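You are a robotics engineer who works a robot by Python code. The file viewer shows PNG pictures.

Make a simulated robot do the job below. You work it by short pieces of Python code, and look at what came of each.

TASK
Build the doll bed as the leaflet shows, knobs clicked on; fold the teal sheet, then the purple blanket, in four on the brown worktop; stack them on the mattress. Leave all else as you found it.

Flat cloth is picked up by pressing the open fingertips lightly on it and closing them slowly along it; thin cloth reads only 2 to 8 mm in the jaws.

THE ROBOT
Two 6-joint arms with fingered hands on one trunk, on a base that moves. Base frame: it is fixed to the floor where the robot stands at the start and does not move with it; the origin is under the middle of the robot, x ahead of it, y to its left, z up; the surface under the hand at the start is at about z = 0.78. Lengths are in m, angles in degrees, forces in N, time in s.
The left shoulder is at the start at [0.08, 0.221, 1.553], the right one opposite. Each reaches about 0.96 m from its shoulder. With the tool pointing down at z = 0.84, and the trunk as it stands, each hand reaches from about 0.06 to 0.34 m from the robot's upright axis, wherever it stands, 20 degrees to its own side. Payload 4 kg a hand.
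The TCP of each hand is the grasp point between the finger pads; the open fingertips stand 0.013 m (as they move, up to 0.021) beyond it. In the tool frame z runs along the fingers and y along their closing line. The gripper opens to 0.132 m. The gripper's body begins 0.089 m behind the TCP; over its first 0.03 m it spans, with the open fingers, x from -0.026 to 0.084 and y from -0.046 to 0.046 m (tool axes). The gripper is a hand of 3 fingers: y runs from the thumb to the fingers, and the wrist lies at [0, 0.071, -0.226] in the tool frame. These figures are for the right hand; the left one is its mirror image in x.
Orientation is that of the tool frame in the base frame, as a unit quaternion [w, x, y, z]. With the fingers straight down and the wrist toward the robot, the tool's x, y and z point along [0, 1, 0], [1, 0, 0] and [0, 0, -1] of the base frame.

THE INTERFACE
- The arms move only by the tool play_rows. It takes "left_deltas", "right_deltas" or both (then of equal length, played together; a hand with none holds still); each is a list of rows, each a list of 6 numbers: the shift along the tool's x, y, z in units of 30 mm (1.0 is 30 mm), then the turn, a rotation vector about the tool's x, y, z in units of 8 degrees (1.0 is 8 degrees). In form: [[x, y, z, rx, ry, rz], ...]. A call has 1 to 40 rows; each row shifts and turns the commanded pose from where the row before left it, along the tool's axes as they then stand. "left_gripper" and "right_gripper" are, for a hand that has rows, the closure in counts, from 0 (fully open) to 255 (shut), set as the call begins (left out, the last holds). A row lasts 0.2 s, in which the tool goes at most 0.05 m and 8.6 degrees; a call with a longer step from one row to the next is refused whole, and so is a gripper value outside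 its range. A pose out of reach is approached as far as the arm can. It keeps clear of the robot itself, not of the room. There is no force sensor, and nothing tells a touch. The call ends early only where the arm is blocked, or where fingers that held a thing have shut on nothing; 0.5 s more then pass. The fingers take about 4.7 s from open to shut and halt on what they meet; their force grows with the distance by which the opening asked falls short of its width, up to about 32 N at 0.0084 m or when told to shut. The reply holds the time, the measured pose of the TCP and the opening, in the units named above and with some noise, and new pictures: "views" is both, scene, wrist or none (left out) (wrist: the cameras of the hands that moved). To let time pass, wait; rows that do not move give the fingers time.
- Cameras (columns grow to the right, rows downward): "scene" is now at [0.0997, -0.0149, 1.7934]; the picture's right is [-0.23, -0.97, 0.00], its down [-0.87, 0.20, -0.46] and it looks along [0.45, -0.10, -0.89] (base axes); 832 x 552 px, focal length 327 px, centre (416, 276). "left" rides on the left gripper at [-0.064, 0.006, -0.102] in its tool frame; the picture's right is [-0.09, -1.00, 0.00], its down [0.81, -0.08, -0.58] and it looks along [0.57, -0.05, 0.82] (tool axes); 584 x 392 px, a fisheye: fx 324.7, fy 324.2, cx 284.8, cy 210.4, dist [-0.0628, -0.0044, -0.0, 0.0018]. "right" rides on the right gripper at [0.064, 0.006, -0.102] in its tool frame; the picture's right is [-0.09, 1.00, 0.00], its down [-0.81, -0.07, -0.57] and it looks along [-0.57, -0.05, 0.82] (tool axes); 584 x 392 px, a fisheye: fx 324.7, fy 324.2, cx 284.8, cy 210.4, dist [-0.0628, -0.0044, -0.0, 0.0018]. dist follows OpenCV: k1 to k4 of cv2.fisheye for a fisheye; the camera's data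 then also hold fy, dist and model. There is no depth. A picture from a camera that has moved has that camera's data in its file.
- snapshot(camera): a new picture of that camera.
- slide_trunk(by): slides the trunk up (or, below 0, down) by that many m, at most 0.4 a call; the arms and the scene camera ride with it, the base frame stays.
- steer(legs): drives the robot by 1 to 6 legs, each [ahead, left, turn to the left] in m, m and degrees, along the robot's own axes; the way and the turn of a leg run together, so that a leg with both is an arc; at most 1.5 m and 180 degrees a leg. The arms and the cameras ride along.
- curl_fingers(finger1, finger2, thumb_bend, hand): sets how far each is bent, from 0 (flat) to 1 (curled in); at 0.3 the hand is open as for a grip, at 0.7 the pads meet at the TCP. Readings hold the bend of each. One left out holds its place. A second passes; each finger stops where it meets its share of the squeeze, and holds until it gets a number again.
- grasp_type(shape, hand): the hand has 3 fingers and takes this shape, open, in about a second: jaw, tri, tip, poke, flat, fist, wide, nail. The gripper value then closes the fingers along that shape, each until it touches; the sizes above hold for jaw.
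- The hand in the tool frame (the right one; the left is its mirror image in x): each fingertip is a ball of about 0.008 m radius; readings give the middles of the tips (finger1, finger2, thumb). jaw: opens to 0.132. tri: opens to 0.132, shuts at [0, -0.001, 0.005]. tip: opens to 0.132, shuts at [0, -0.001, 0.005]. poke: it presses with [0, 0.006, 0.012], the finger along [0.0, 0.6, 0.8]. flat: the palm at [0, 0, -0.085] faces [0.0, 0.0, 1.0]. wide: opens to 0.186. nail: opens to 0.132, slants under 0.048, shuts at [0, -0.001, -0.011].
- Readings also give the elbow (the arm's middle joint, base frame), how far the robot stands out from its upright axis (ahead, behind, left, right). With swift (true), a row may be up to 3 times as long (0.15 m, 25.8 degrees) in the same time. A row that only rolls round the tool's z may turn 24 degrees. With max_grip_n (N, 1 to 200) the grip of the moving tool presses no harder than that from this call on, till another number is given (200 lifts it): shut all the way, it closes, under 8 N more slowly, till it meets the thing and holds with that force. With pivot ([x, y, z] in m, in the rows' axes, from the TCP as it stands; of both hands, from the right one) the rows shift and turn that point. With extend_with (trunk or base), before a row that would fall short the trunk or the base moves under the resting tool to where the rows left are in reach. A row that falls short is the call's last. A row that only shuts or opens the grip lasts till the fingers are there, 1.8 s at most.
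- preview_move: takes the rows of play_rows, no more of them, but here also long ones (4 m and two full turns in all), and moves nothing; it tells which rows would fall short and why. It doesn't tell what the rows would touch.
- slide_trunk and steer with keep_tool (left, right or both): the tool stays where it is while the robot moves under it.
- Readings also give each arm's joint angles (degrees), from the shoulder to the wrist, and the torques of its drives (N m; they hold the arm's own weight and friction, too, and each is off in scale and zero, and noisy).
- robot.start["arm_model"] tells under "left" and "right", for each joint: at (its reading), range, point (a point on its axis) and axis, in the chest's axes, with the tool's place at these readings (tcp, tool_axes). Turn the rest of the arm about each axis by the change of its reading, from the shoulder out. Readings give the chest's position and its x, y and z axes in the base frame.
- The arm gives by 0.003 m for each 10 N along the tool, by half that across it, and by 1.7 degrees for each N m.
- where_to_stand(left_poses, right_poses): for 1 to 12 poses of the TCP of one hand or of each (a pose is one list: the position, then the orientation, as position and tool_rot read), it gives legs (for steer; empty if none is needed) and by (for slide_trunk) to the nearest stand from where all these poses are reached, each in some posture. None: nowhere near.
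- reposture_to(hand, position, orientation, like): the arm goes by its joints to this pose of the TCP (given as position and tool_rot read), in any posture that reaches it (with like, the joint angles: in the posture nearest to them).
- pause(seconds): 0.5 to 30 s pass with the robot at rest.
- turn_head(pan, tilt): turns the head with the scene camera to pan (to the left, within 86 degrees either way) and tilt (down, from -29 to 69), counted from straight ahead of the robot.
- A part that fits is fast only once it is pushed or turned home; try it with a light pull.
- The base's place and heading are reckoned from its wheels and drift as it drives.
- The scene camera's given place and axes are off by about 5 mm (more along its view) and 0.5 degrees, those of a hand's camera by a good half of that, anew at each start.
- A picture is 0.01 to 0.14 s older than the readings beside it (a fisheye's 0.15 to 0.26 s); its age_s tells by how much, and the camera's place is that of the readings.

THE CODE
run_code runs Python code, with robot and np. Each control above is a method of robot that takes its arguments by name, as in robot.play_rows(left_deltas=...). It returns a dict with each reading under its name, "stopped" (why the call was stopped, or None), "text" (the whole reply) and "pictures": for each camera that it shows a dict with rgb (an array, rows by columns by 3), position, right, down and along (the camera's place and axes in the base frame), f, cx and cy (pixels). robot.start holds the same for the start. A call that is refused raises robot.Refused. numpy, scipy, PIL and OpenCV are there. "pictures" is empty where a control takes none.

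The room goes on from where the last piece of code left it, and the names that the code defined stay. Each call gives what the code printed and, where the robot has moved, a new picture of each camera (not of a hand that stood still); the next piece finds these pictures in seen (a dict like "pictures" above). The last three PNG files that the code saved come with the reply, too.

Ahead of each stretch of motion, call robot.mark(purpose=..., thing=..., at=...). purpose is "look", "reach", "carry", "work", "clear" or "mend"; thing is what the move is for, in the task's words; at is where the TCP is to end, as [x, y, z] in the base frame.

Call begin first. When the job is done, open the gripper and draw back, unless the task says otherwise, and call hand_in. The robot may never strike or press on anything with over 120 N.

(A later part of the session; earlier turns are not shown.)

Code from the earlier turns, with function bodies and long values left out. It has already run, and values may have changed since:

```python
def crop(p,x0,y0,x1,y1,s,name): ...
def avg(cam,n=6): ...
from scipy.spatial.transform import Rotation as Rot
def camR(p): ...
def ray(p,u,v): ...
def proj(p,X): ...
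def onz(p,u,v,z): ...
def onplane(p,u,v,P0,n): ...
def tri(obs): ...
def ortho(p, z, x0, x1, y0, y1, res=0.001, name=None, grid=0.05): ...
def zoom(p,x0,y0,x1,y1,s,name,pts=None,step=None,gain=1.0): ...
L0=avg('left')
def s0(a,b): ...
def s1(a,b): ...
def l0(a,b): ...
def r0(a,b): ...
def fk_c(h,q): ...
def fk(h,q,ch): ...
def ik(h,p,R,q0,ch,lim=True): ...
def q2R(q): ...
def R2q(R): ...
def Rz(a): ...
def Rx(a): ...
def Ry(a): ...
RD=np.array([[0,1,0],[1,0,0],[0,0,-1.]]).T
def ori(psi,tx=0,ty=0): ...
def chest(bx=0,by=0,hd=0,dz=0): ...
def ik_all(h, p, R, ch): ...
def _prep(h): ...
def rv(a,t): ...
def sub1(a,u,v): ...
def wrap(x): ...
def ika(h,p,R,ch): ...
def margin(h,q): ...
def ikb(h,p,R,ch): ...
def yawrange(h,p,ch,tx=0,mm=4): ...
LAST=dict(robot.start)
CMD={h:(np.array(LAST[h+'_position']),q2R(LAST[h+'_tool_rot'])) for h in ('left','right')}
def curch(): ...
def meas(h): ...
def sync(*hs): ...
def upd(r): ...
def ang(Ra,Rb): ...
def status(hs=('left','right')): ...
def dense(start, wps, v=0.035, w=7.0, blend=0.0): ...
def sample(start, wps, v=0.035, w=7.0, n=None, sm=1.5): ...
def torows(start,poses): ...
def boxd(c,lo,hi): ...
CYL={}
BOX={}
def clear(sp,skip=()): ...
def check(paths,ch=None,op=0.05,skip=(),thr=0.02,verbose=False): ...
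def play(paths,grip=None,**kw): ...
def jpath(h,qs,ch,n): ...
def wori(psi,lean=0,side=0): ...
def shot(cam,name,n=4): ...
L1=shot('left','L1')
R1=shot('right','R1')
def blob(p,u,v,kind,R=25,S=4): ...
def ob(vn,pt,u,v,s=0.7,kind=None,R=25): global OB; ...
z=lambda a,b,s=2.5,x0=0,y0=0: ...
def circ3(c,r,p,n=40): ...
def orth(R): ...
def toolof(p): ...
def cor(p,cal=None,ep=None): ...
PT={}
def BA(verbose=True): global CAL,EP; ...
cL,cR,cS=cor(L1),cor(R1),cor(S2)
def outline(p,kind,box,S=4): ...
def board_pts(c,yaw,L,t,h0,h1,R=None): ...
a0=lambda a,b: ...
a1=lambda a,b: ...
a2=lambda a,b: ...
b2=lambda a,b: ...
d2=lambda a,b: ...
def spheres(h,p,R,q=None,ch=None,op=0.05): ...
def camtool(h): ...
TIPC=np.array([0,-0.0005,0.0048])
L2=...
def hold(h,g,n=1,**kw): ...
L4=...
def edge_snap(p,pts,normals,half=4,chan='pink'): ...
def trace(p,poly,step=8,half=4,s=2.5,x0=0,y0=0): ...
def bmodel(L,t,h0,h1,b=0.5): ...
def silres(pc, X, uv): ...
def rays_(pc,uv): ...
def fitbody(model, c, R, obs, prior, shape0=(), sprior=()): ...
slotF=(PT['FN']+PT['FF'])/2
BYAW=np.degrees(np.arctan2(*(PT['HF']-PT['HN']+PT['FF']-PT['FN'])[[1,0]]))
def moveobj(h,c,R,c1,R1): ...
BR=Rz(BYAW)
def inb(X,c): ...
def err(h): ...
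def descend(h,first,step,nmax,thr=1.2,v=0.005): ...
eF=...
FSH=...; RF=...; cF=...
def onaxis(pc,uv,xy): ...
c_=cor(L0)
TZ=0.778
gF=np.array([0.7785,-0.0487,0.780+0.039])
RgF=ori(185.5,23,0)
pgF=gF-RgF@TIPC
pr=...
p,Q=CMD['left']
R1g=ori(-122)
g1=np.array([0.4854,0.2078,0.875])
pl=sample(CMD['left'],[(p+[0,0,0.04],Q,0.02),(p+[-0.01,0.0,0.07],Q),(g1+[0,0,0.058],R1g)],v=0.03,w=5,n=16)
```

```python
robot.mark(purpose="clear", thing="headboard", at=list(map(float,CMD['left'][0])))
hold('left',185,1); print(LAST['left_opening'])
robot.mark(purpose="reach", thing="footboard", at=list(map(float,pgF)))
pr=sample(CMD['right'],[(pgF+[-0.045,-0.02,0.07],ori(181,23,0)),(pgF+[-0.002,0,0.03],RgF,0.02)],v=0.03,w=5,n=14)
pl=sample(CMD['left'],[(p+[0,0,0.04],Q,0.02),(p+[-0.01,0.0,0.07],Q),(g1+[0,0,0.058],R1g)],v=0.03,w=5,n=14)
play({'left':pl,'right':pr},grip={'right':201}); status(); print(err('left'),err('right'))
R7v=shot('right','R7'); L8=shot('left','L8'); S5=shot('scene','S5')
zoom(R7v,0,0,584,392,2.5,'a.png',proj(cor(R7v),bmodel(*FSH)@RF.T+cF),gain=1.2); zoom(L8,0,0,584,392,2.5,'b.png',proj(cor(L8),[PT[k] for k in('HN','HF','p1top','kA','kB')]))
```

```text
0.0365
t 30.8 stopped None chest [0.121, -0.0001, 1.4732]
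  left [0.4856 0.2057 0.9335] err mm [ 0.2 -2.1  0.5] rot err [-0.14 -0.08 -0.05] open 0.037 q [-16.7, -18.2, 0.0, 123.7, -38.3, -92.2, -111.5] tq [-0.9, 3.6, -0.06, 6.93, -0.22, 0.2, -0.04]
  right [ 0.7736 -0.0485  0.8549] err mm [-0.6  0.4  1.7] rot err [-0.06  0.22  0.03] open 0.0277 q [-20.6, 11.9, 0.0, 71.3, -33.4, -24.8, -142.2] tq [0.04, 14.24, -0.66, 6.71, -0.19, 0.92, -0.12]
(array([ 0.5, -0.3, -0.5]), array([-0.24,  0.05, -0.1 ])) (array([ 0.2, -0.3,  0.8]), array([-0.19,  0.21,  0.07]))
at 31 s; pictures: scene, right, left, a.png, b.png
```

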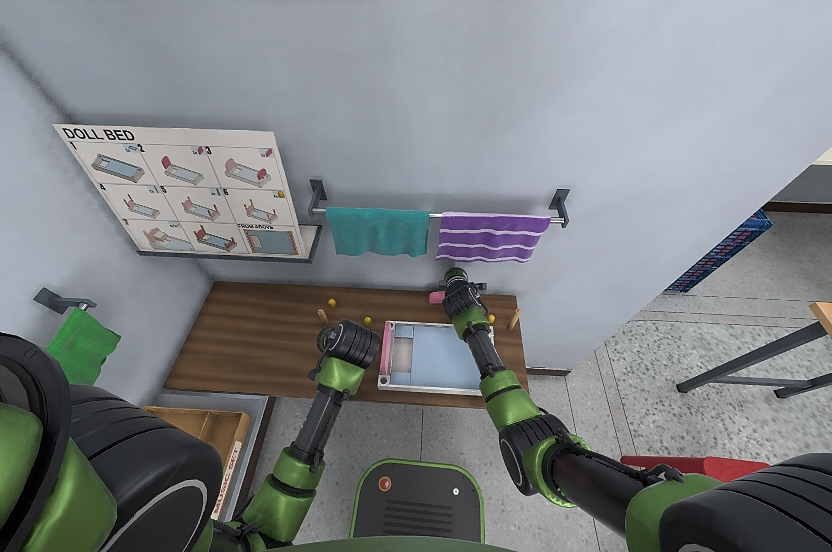

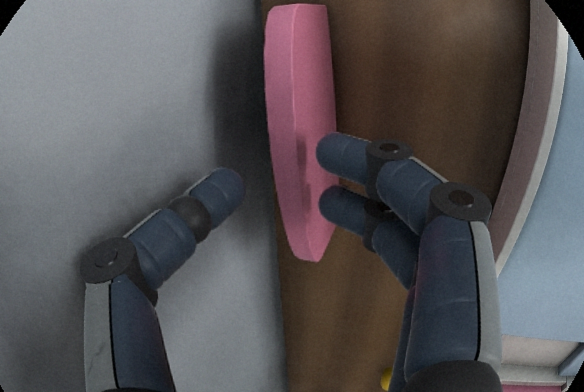

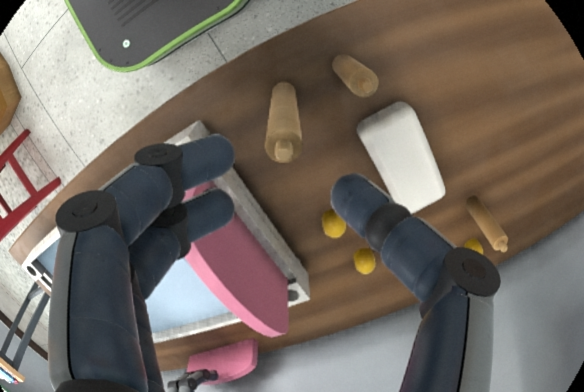

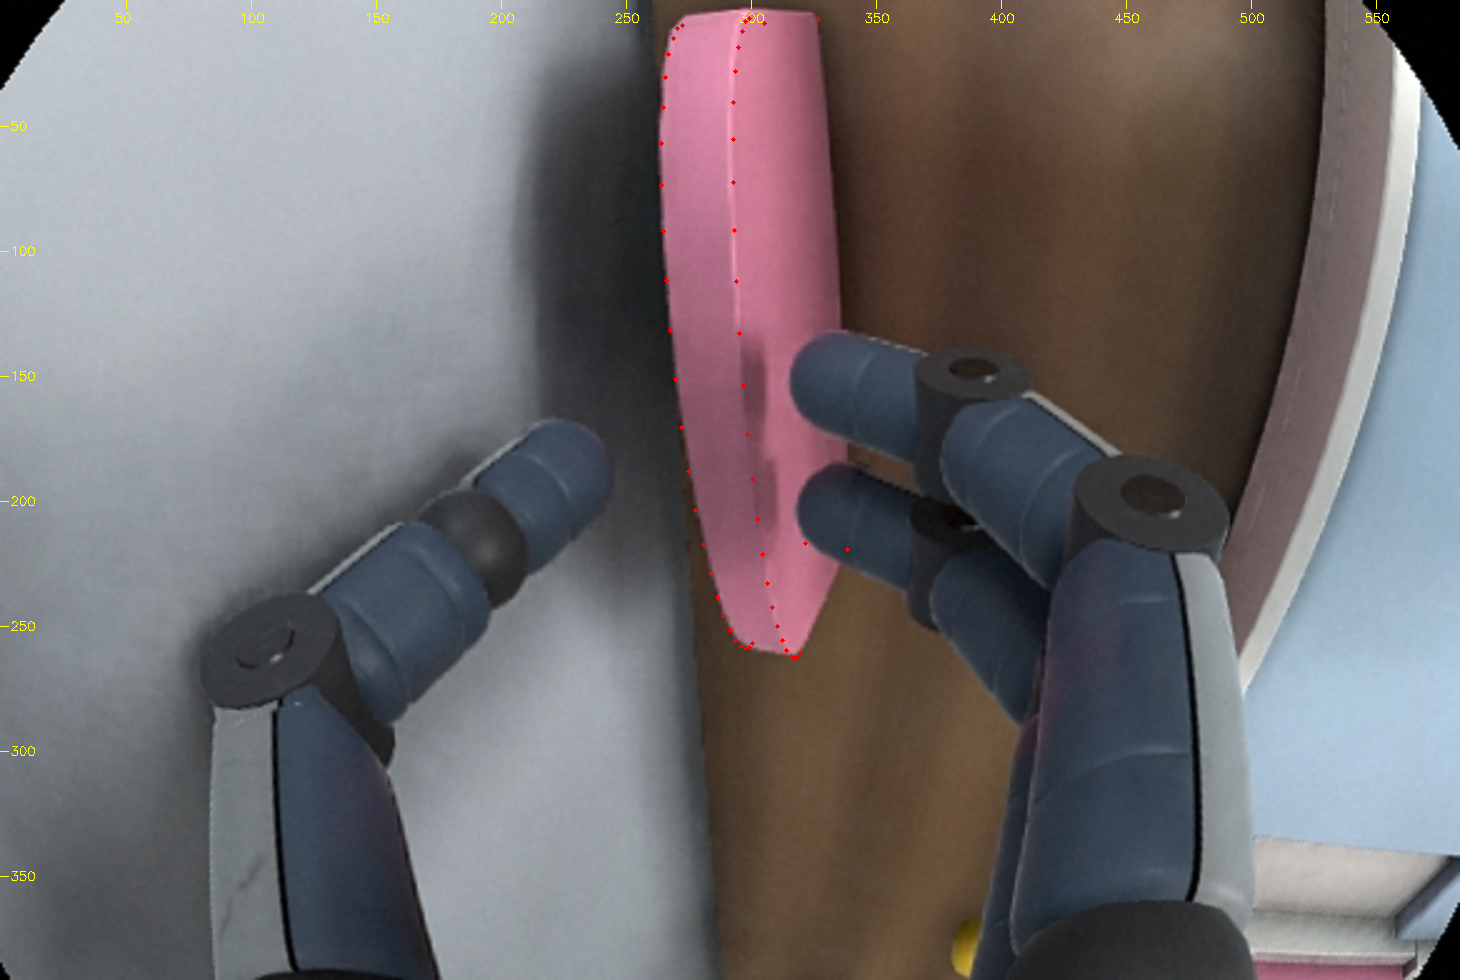

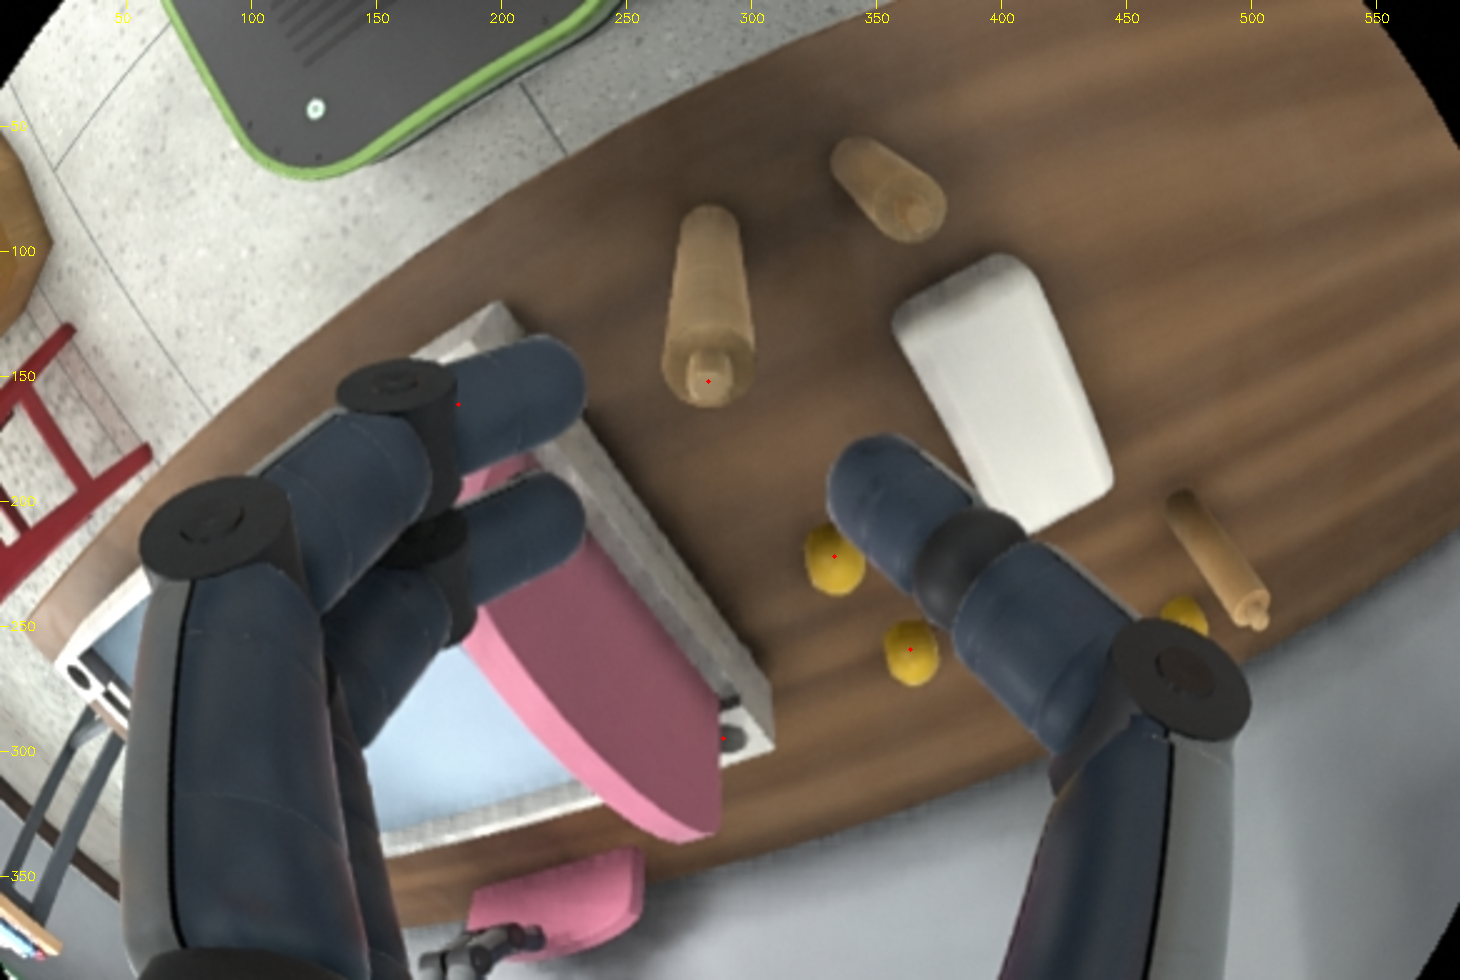

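```python
eR7=np.vstack([trace(R7v,[(664,80),(660,180),(668,320),(690,490),(725,615)],10,3),trace(R7v,[(690,14),(750,9),(812,12)],6,3),trace(R7v,[(820,30),(832,170),(840,315)],10,3),trace(R7v,[(835,575),(805,645)],6,3),trace(R7v,[(750,648),(790,655)],5,3)])
cF,RF,FSH=fitbody(bmodel,cF,RF,eF+[(cor(R7v),eR7)],[.01,.01,.002,1e-4,1e-4,.05],FSH,(.001,.0005,.005,.005,.2)); print(cF,Rot.from_matrix(RF).as_euler('xyz',degrees=True),FSH)
print([onz(cor(R7v),*z(a,b),0.779) for a,b in[(653,10),(700,680),(722,960)]])
play({'right':sample(CMD['right'],[(pgF+[-0.0005,0,0],RgF,0.01)])}); print(err('right'))
R8=shot('right','R8',2)
hold('right',255,2,max_grip_n=18); status(['right']); print(LAST['right_fingertips'],err('right'))
R9=shot('right','R9',3); zoom(R9,0,0,584,392,2.5,'a.png',proj(cor(R9),bmodel(*FSH)@RF.T+cF),gain=1.2)
```

```text
rms 0.40 px sd mm [0.1 0.1 0.3] deg [0.01 0.01 0.08]
[ 0.7784 -0.0497  0.7809] [-0.0002 -0.      6.3749] [0.1348 0.0117 0.0401 0.0592 0.5341]
[array([ 0.818 , -0.1177,  0.779 ]), array([0.8096, 0.0888, 0.779 ]), array([0.8005, 0.341 , 0.779 ])]
(array([ 0.6, -0.3,  0.5]), array([-0.18,  0.23,  0.04]))
t 33.9 stopped None chest [0.1211, -0.0001, 1.4732]
  right [ 0.7754 -0.0485  0.8242] err mm [-0.3  0.4  1. ] rot err [-0.06  0.22  0.03] open 0.0099 q [-20.5, 13.8, 0.0, 63.4, -42.2, -20.1, -132.7] tq [0.53, 15.17, -0.52, 5.63, -0.37, 0.86, -0.13]
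[[0.0115, 0.0121, 0.0048], [-0.0121, 0.0132, 0.0044], [0.0002, -0.0114, 0.0029]] (array([ 0.7, -0.1,  0.1]), array([-0.19,  0.21,  0.06]))
at 34 s; pictures: scene, right, a.png
```

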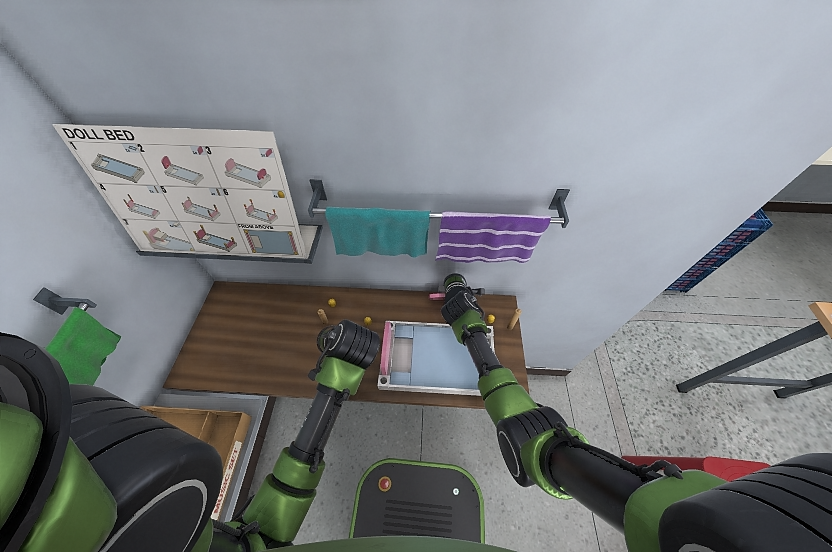

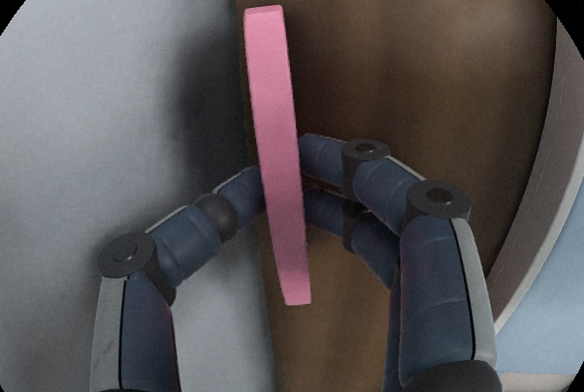

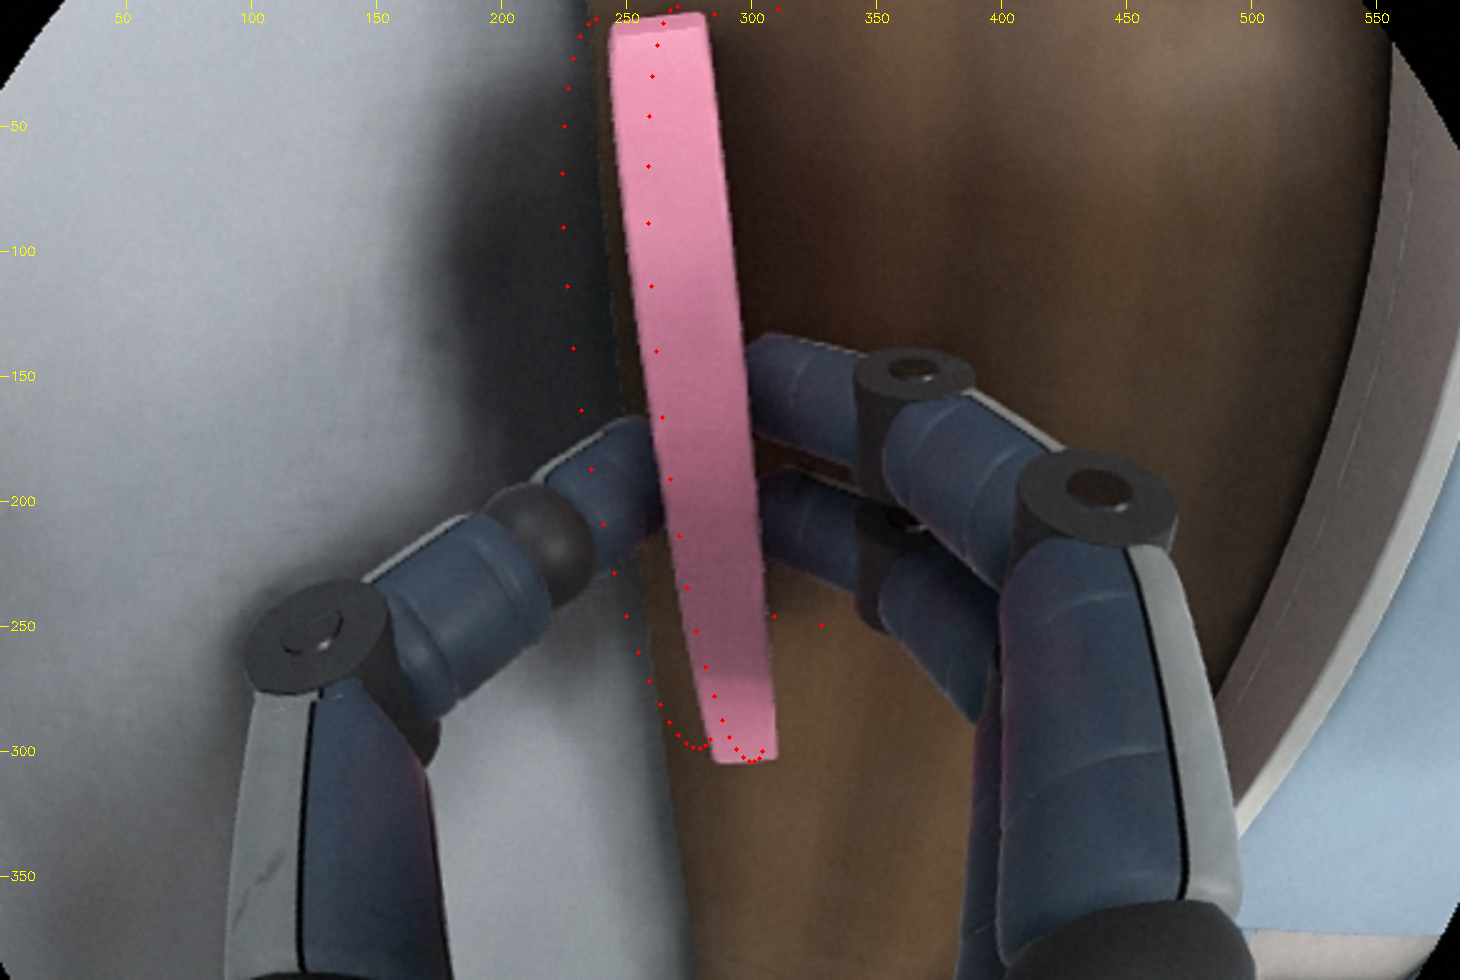

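```python
t9,R9_=toolof(R9); g=t9+R9_@TIPC
Rn=R9_@ori(185.5).T@Rz(5.5); cn=g-Rn@[0,0,0.039]
eR9=np.vstack([trace(R9,[(610,45),(620,200),(648,390),(672,560),(708,740)],10,3),trace(R9,[(707,35),(728,200),(748,380),(762,560),(776,740)],10,3),trace(R9,[(625,21),(695,12)],6,3),trace(R9,[(722,763),(770,760)],5,3)])
c9,Rb9,_=fitbody(lambda:bmodel(*FSH),cn,Rn,[(cor(R9),eR9)],[.02,.002,.002,.03,.3,.1])
print(c9,cn,Rot.from_matrix(Rn.T@Rb9).as_euler('xyz',degrees=True))
INH=(R9_.T@(c9-t9),R9_.T@Rb9)
def toolfor(inh,c,R):
    Q=R@inh[1].T; return c-Q@inh[0],Q
RbF=Rz(BYAW-90); pT,QT=toolfor(INH,slotF+[0,0,0.005],RbF); print(pT,QT)
p,Q=CMD['right']
pr=sample(CMD['right'],[(p+[-0.004,0,0.012],Q,0.012),(p+[-0.05,-0.005,0.068],ori(175,14),0.025),(pT+[0,0,0.014],QT),(pT,QT,0.01)],v=0.03,w=7)
check({'right':pr},op=0.012)
print(min((p_+Q_@(INH[0]+INH[1]@[0,s,0]))[2] for p_,Q_ in pr for s in(-.067,.067) if (p_+Q_@(INH[0]+INH[1]@[0,s,0]))[0]<0.70))
robot.mark(purpose="carry", thing="footboard", at=list(map(float,pT)))
play({'right':pr}); status(['right']); print(err('right'))
R10=shot('right','R10'); L9=shot('left','L9'); S6=shot('scene','S6'); t,R=toolof(R10)
X=bmodel(*FSH)@(R@INH[1]).T+t+R@INH[0]
zoom(R10,0,0,584,392,2.5,'a.png',proj(cor(R10),np.vstack([X]+[PT[k] for k in('FN','FF','cFN','cFF','p4top')])),gain=1.1)
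```

```text
rms 0.34 px sd mm [0.7 0.2 0.3] deg [0.37 0.68 0.1 ]
[ 0.7914 -0.0481  0.7858] [ 0.7937 -0.0475  0.7831] [-1.0122 -1.2464  0.3202]
[ 0.5798 -0.169   0.8706] [[-0.9995 -0.0284  0.0169]
 [-0.0281  0.9994  0.0223]
 [-0.0175  0.0218 -0.9996]]
right 19 rows; joint margin (np.float64(10.5), 16, array([ -18.,    2.,    0.,   95.,  -39., -105.,  -82.])) max step 9 | near: {'wall': (0.01, 'knuckle', 0), 'rail': (0.006, 'body', 4), 'fb': (-0.007, 'tip', 0)}
hand-hand (0.129, 8, 'wrist', 'wrist')
0.8301355889551998
t 38.1 stopped None chest [0.1207, -0.0004, 1.4732]
  right [ 0.5791 -0.169   0.8718] err mm [-0.7 -0.   1.2] rot err [-0.12 -0.04 -0.13] open 0.0105 q [-17.6, 1.5, 0.0, 94.9, -38.7, -104.2, -80.7] tq [0.41, 10.49, -0.25, 5.52, -0.57, 0.05, -0.05]
(array([ 0.3, -0.5,  0.3]), array([-0.08,  0.05, -0.09]))
at 38 s; pictures: scene, right, a.png
```

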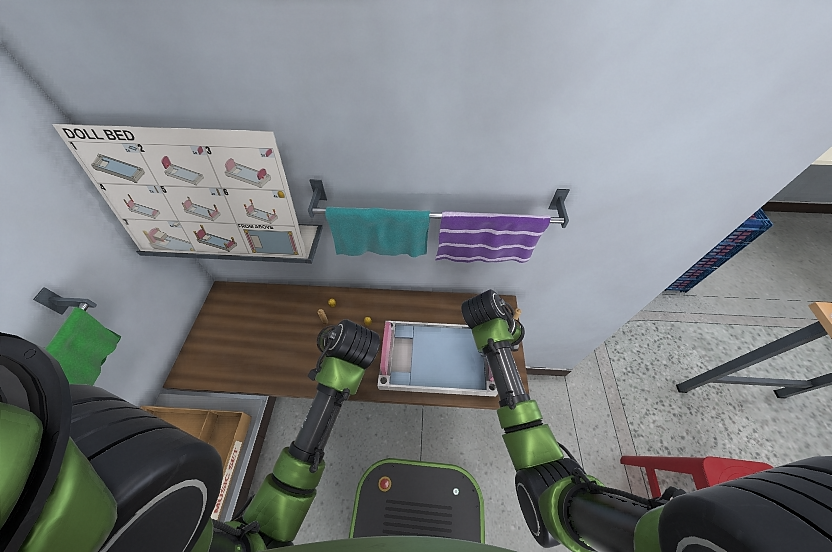

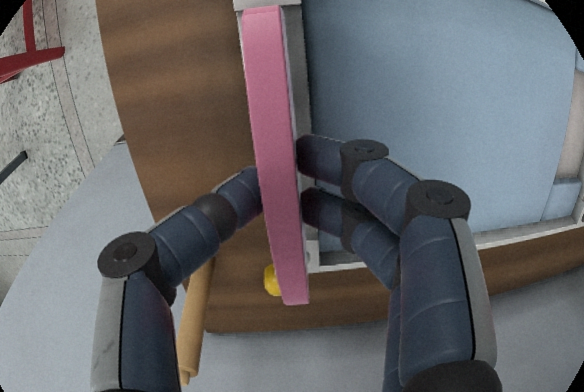

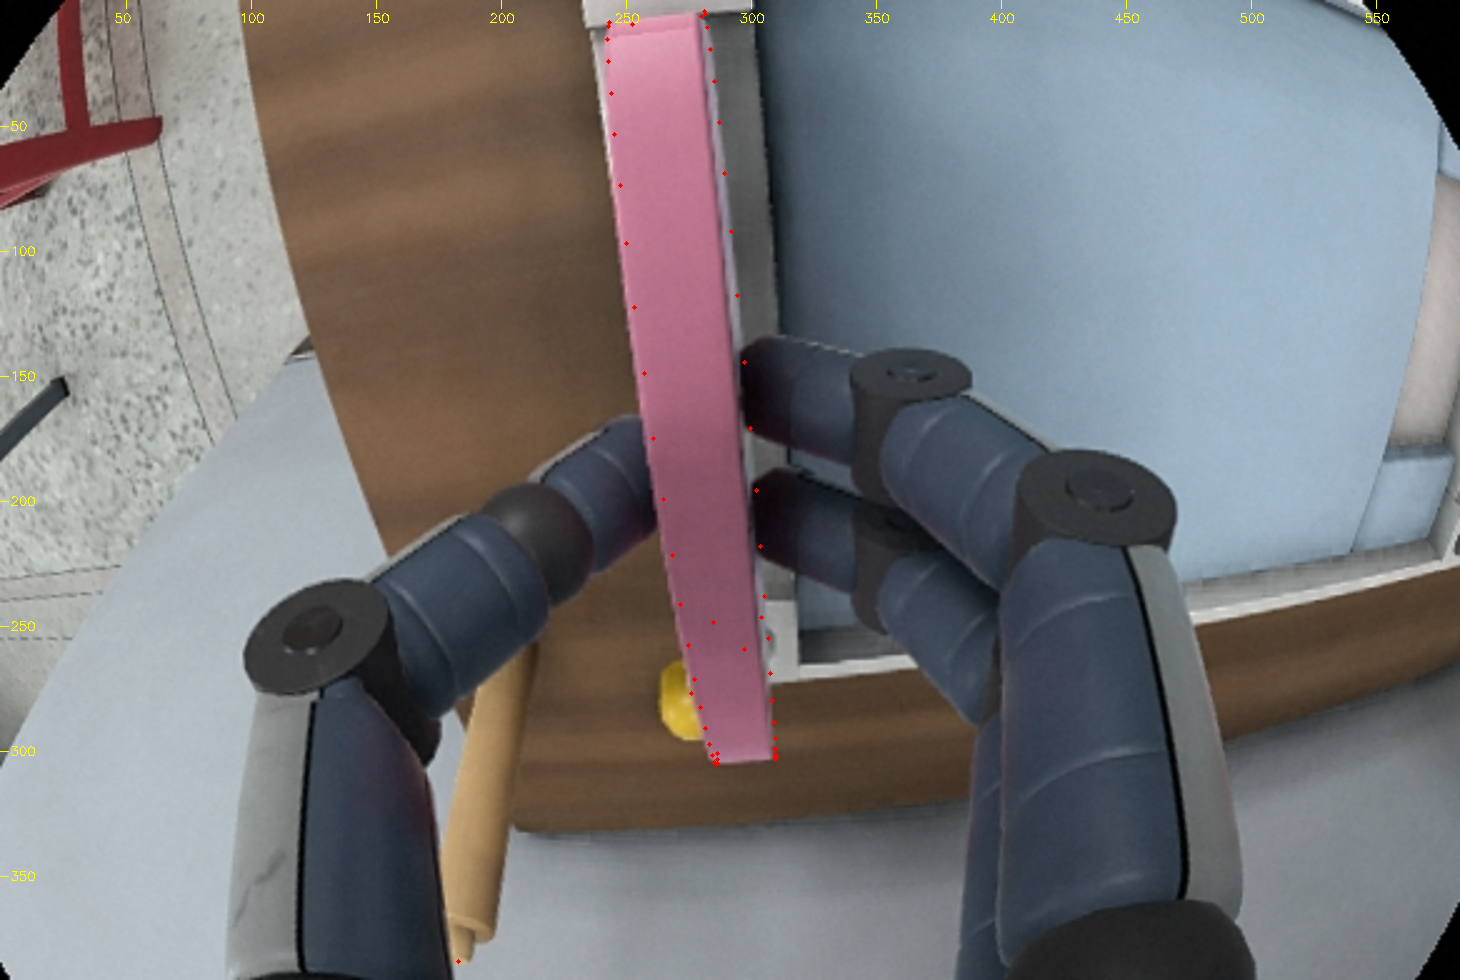

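```python
eR10=np.vstack([trace(R10,[(607,45),(616,200),(642,390),(668,560),(705,740)],10,2),trace(R10,[(700,35),(720,200),(740,380),(755,560),(771,740)],10,2),trace(R10,[(625,21),(690,13)],6,2),trace(R10,[(722,763),(765,760)],5,3)])
c10,Rb10,_=fitbody(lambda:bmodel(*FSH),t+R@INH[0],R@INH[1],[(cor(R10),eR10)],[.02,.002,.002,.03,.1,.1])
print(inb(c10,slotF),Rot.from_matrix(RbF.T@Rb10).as_euler('xyz',degrees=True))
pc=cor(R10)
print('near block',[inb(onz(pc,*z(a,b),0.8251),slotF) for a,b in[(588,27),(752,10)]],'far block',[inb(onz(pc,*z(a,b),0.8251),slotF) for a,b in[(795,601)]])
print('tips',[inb(t+R@np.array(x),slotF) for x in LAST['right_fingertips']])
print('holes S6',[inb(onz(cor(S6),*blob(S6,*proj(cor(S6),PT[k]),'hole',6)[:2],0.8251),PT[k]) for k in('HN',)])
X=bmodel(*FSH)@Rb10.T+c10
zoom(R10,220,0,330,70,12,'a.png',proj(pc,X)); zoom(R10,260,210,350,320,10,'b.png',proj(pc,X)); zoom(L9,0,230,70,310,12,'c.png',proj(cor(L9),np.vstack([X,PT['FN'],PT['FF']])))
```

```text
rms 0.60 px sd mm [0.1 0.7 1. ] deg [1.1 0.2 0.1]
[ 1.  -0.8  4.2] [ 0.9962  0.7041 -0.0643]
near block [array([-68. , -14.5,  -0. ]), array([-67.6,  14.5,  -0. ])] far block [array([68.1, 13.8, -0. ])]
tips [array([-12. ,  10.8,  41. ]), array([12.3, 11.2, 41.8]), array([ -0.2, -13.3,  42.6])]
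holes S6 [array([ 1.3, -0.4,  0. ])]
at 38 s; pictures: a.png, b.png, c.png
```

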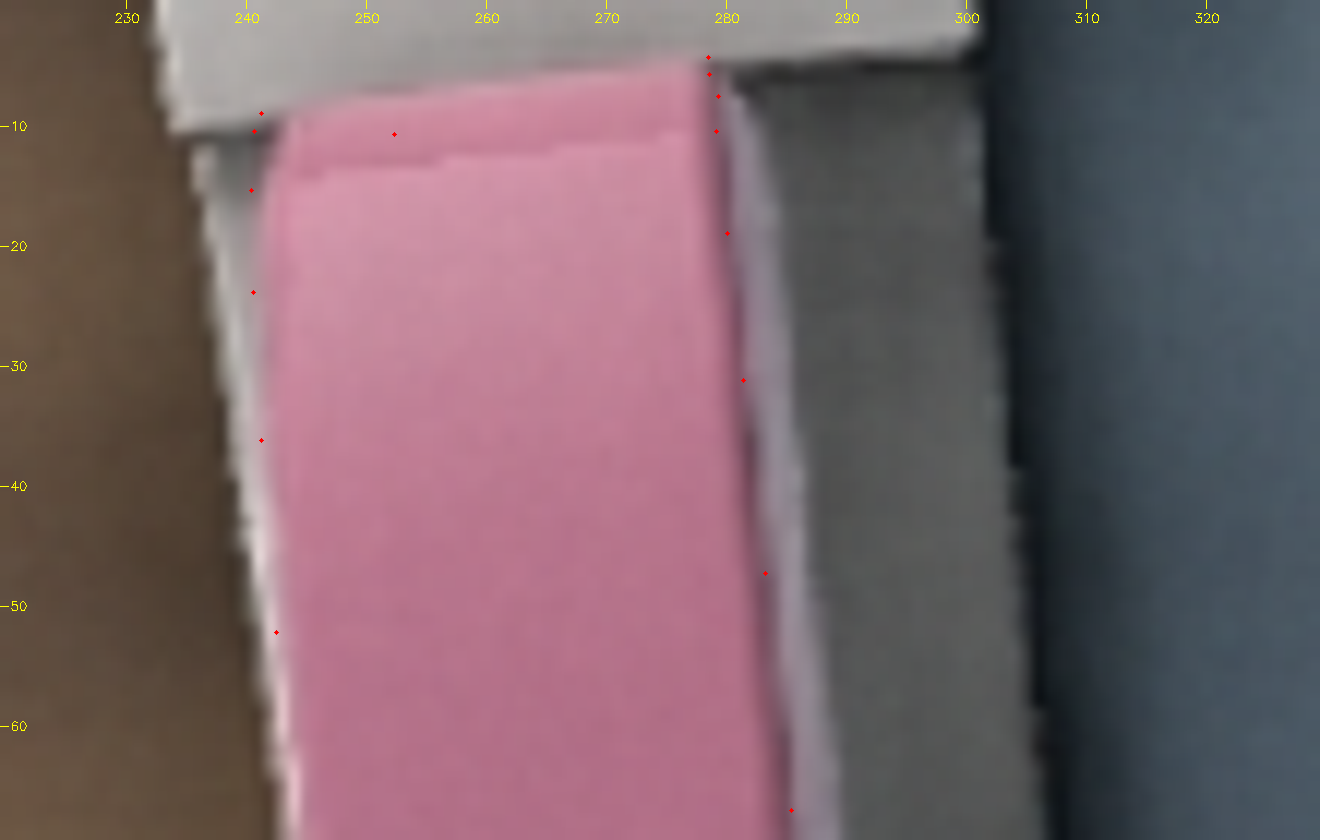

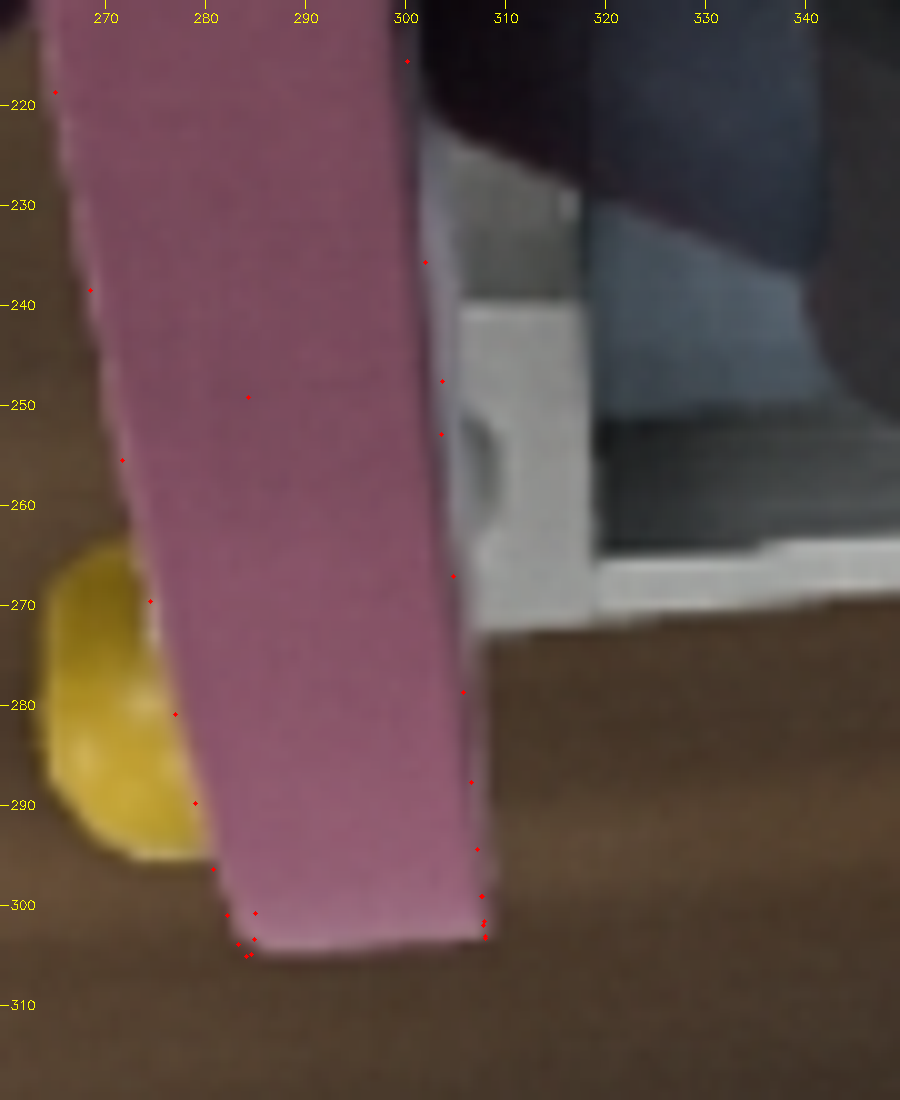

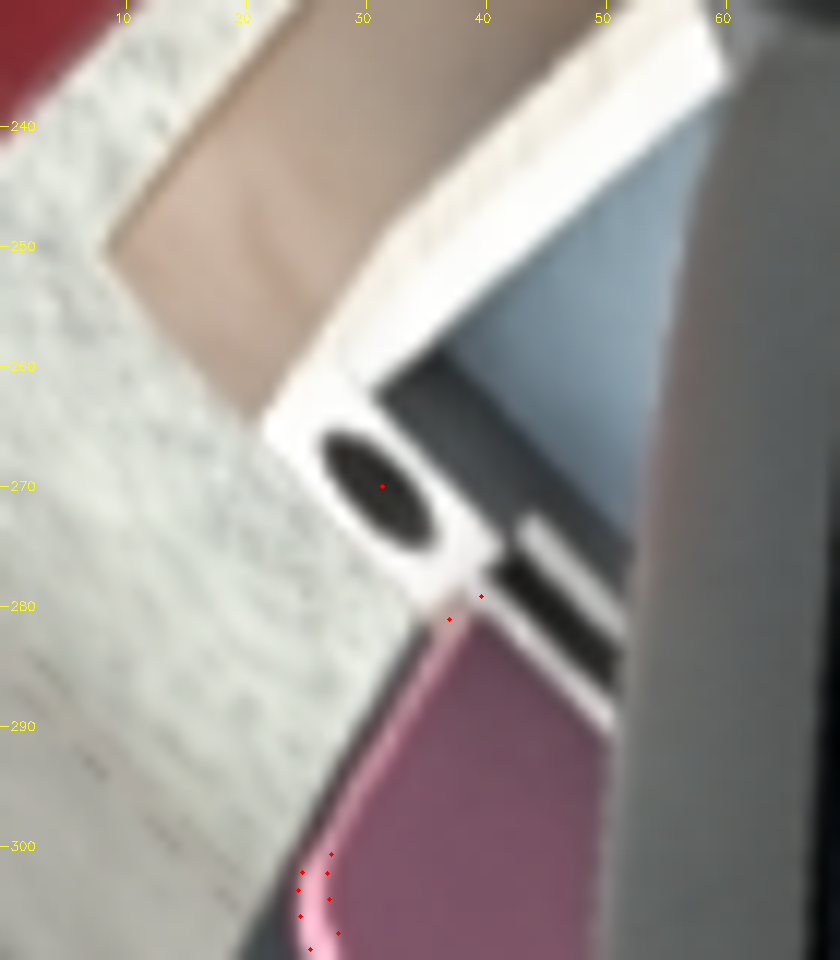

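```python
tg=moveobj('right',c10,Rb10,slotF+BR@[0,-0.0002,0.003],RbF); print(tg[0]-CMD['right'][0])
robot.mark(purpose="carry", thing="footboard", at=list(map(float,tg[0]-[0,0,0.027])))
play({'right':sample(CMD['right'],[(tg[0],tg[1],0.0015),(tg[0]-[0,0,0.014],tg[1],0.004)],sm=1,w=1)}); status(['right']); print(err('right'))
R11=shot('right','R11',3); L10=shot('left','L10',3); t1,R1_=toolof(R11)
c11=t1+R1_@R.T@(c10-t); Rb11=R1_@R.T@Rb10; print(inb(c11,slotF))
X=bmodel(*FSH)@Rb11.T+c11
zoom(R11,150,0,420,340,3.5,'a.png',proj(cor(R11),X)); zoom(L10,0,230,70,310,12,'c.png',proj(cor(L10),np.vstack([X,PT['FN'],PT['FF']])))
```

```text
[-0.0003  0.0011 -0.0012]
t 39.5 stopped None chest [0.119, -0.0002, 1.4734]
  right [ 0.5792 -0.1677  0.8609] err mm [-0.3  0.1  5.5] rot err [ 0.03  0.01 -0.19] open 0.0107 q [-17.8, 2.4, 0.0, 91.8, -38.8, -103.5, -79.9] tq [0.8, 7.32, -0.57, 2.96, 0.49, 0.67, 0.15]
(array([ 0.7, -0.3,  4.7]), array([ 0.09, -0.01, -0.17]))
[ 0.4  0.1 -6.7]
at 40 s; pictures: scene, right, a.png, c.png
```

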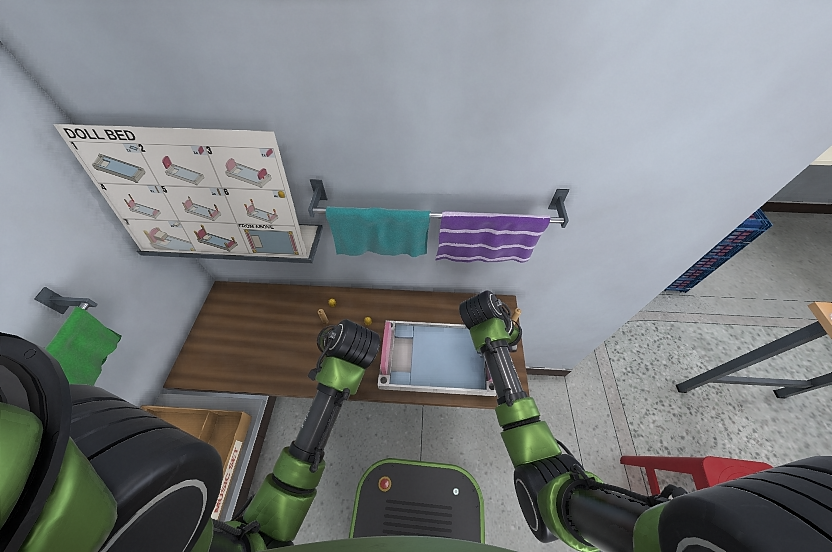

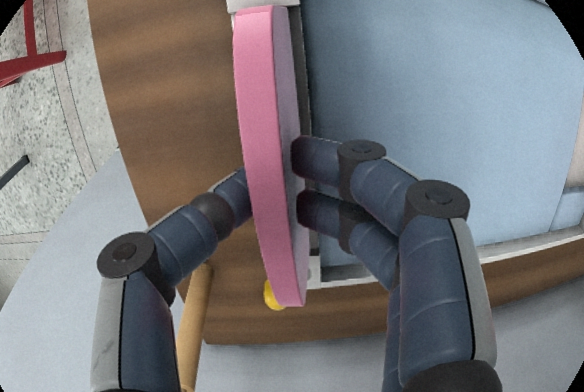

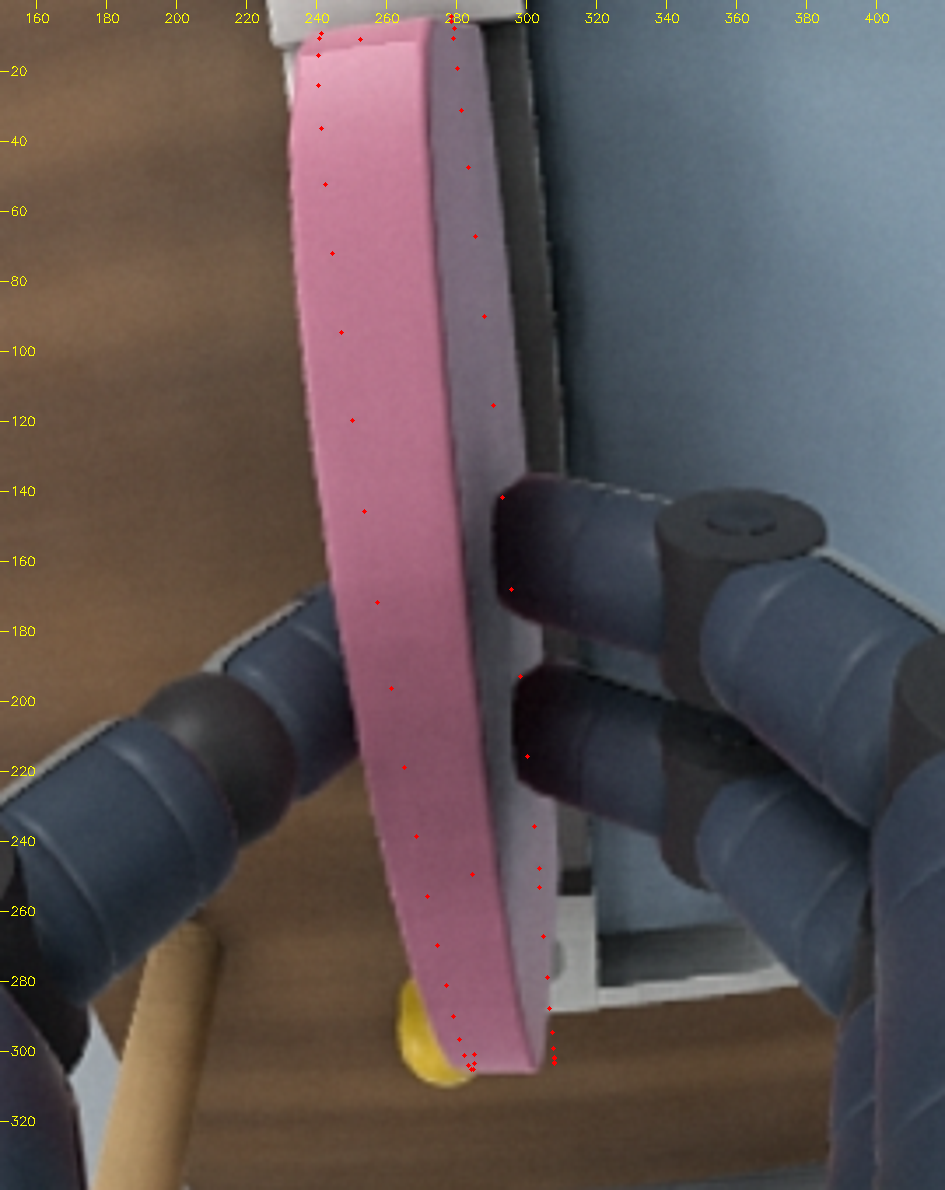

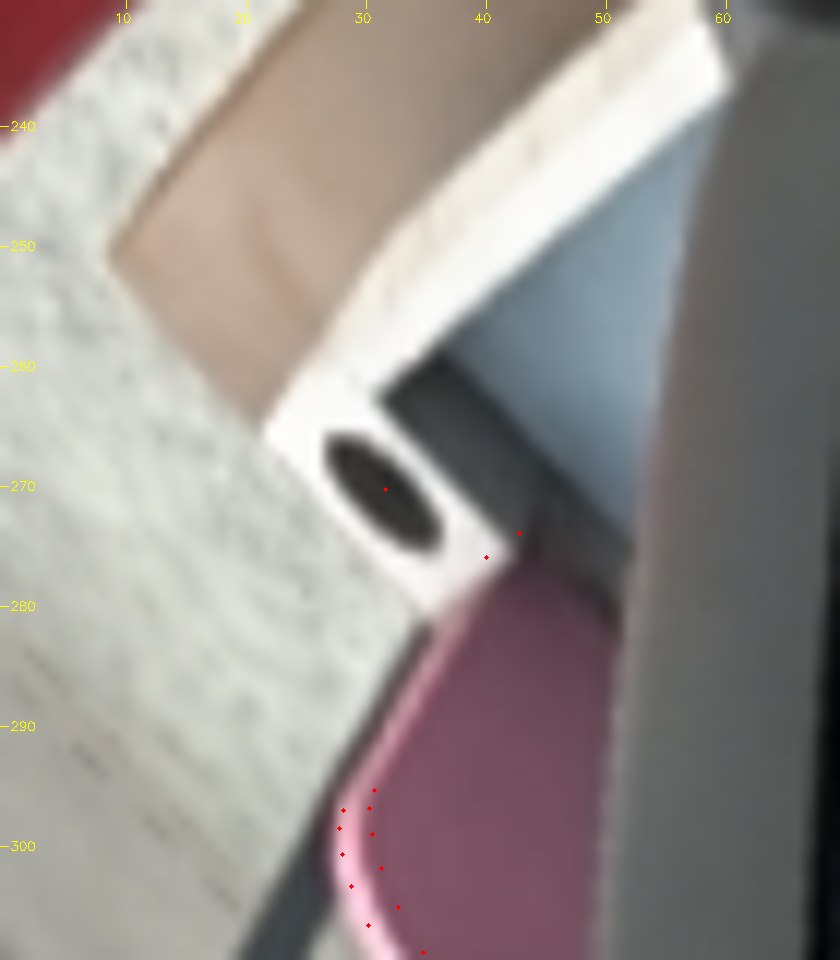

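```python
p,Q=CMD['right']
robot.mark(purpose="mend", thing="footboard", at=list(map(float,p+[0,0,0.007])))
play({'right':sample(CMD['right'],[(p+[0,0,0.007],Q,0.005)],sm=0.5)}); print(err('right'),LAST['right_opening'],LAST['right_fingertips'])
R12=shot('right','R12',5); zoom(R12,190,0,370,180,7,'a.png',gain=1.2); zoom(R12,210,150,390,330,7,'b.png',gain=1.4)
```

```text
(array([ 0.5, -0.3,  0.2]), array([ 0.12,  0.11, -0.17])) 0.0097 [[0.0119, 0.0105, 0.0039], [-0.012, 0.0096, 0.0043], [0.0003, -0.0131, 0.0036]]
at 40 s; pictures: scene, a.png, b.png
```

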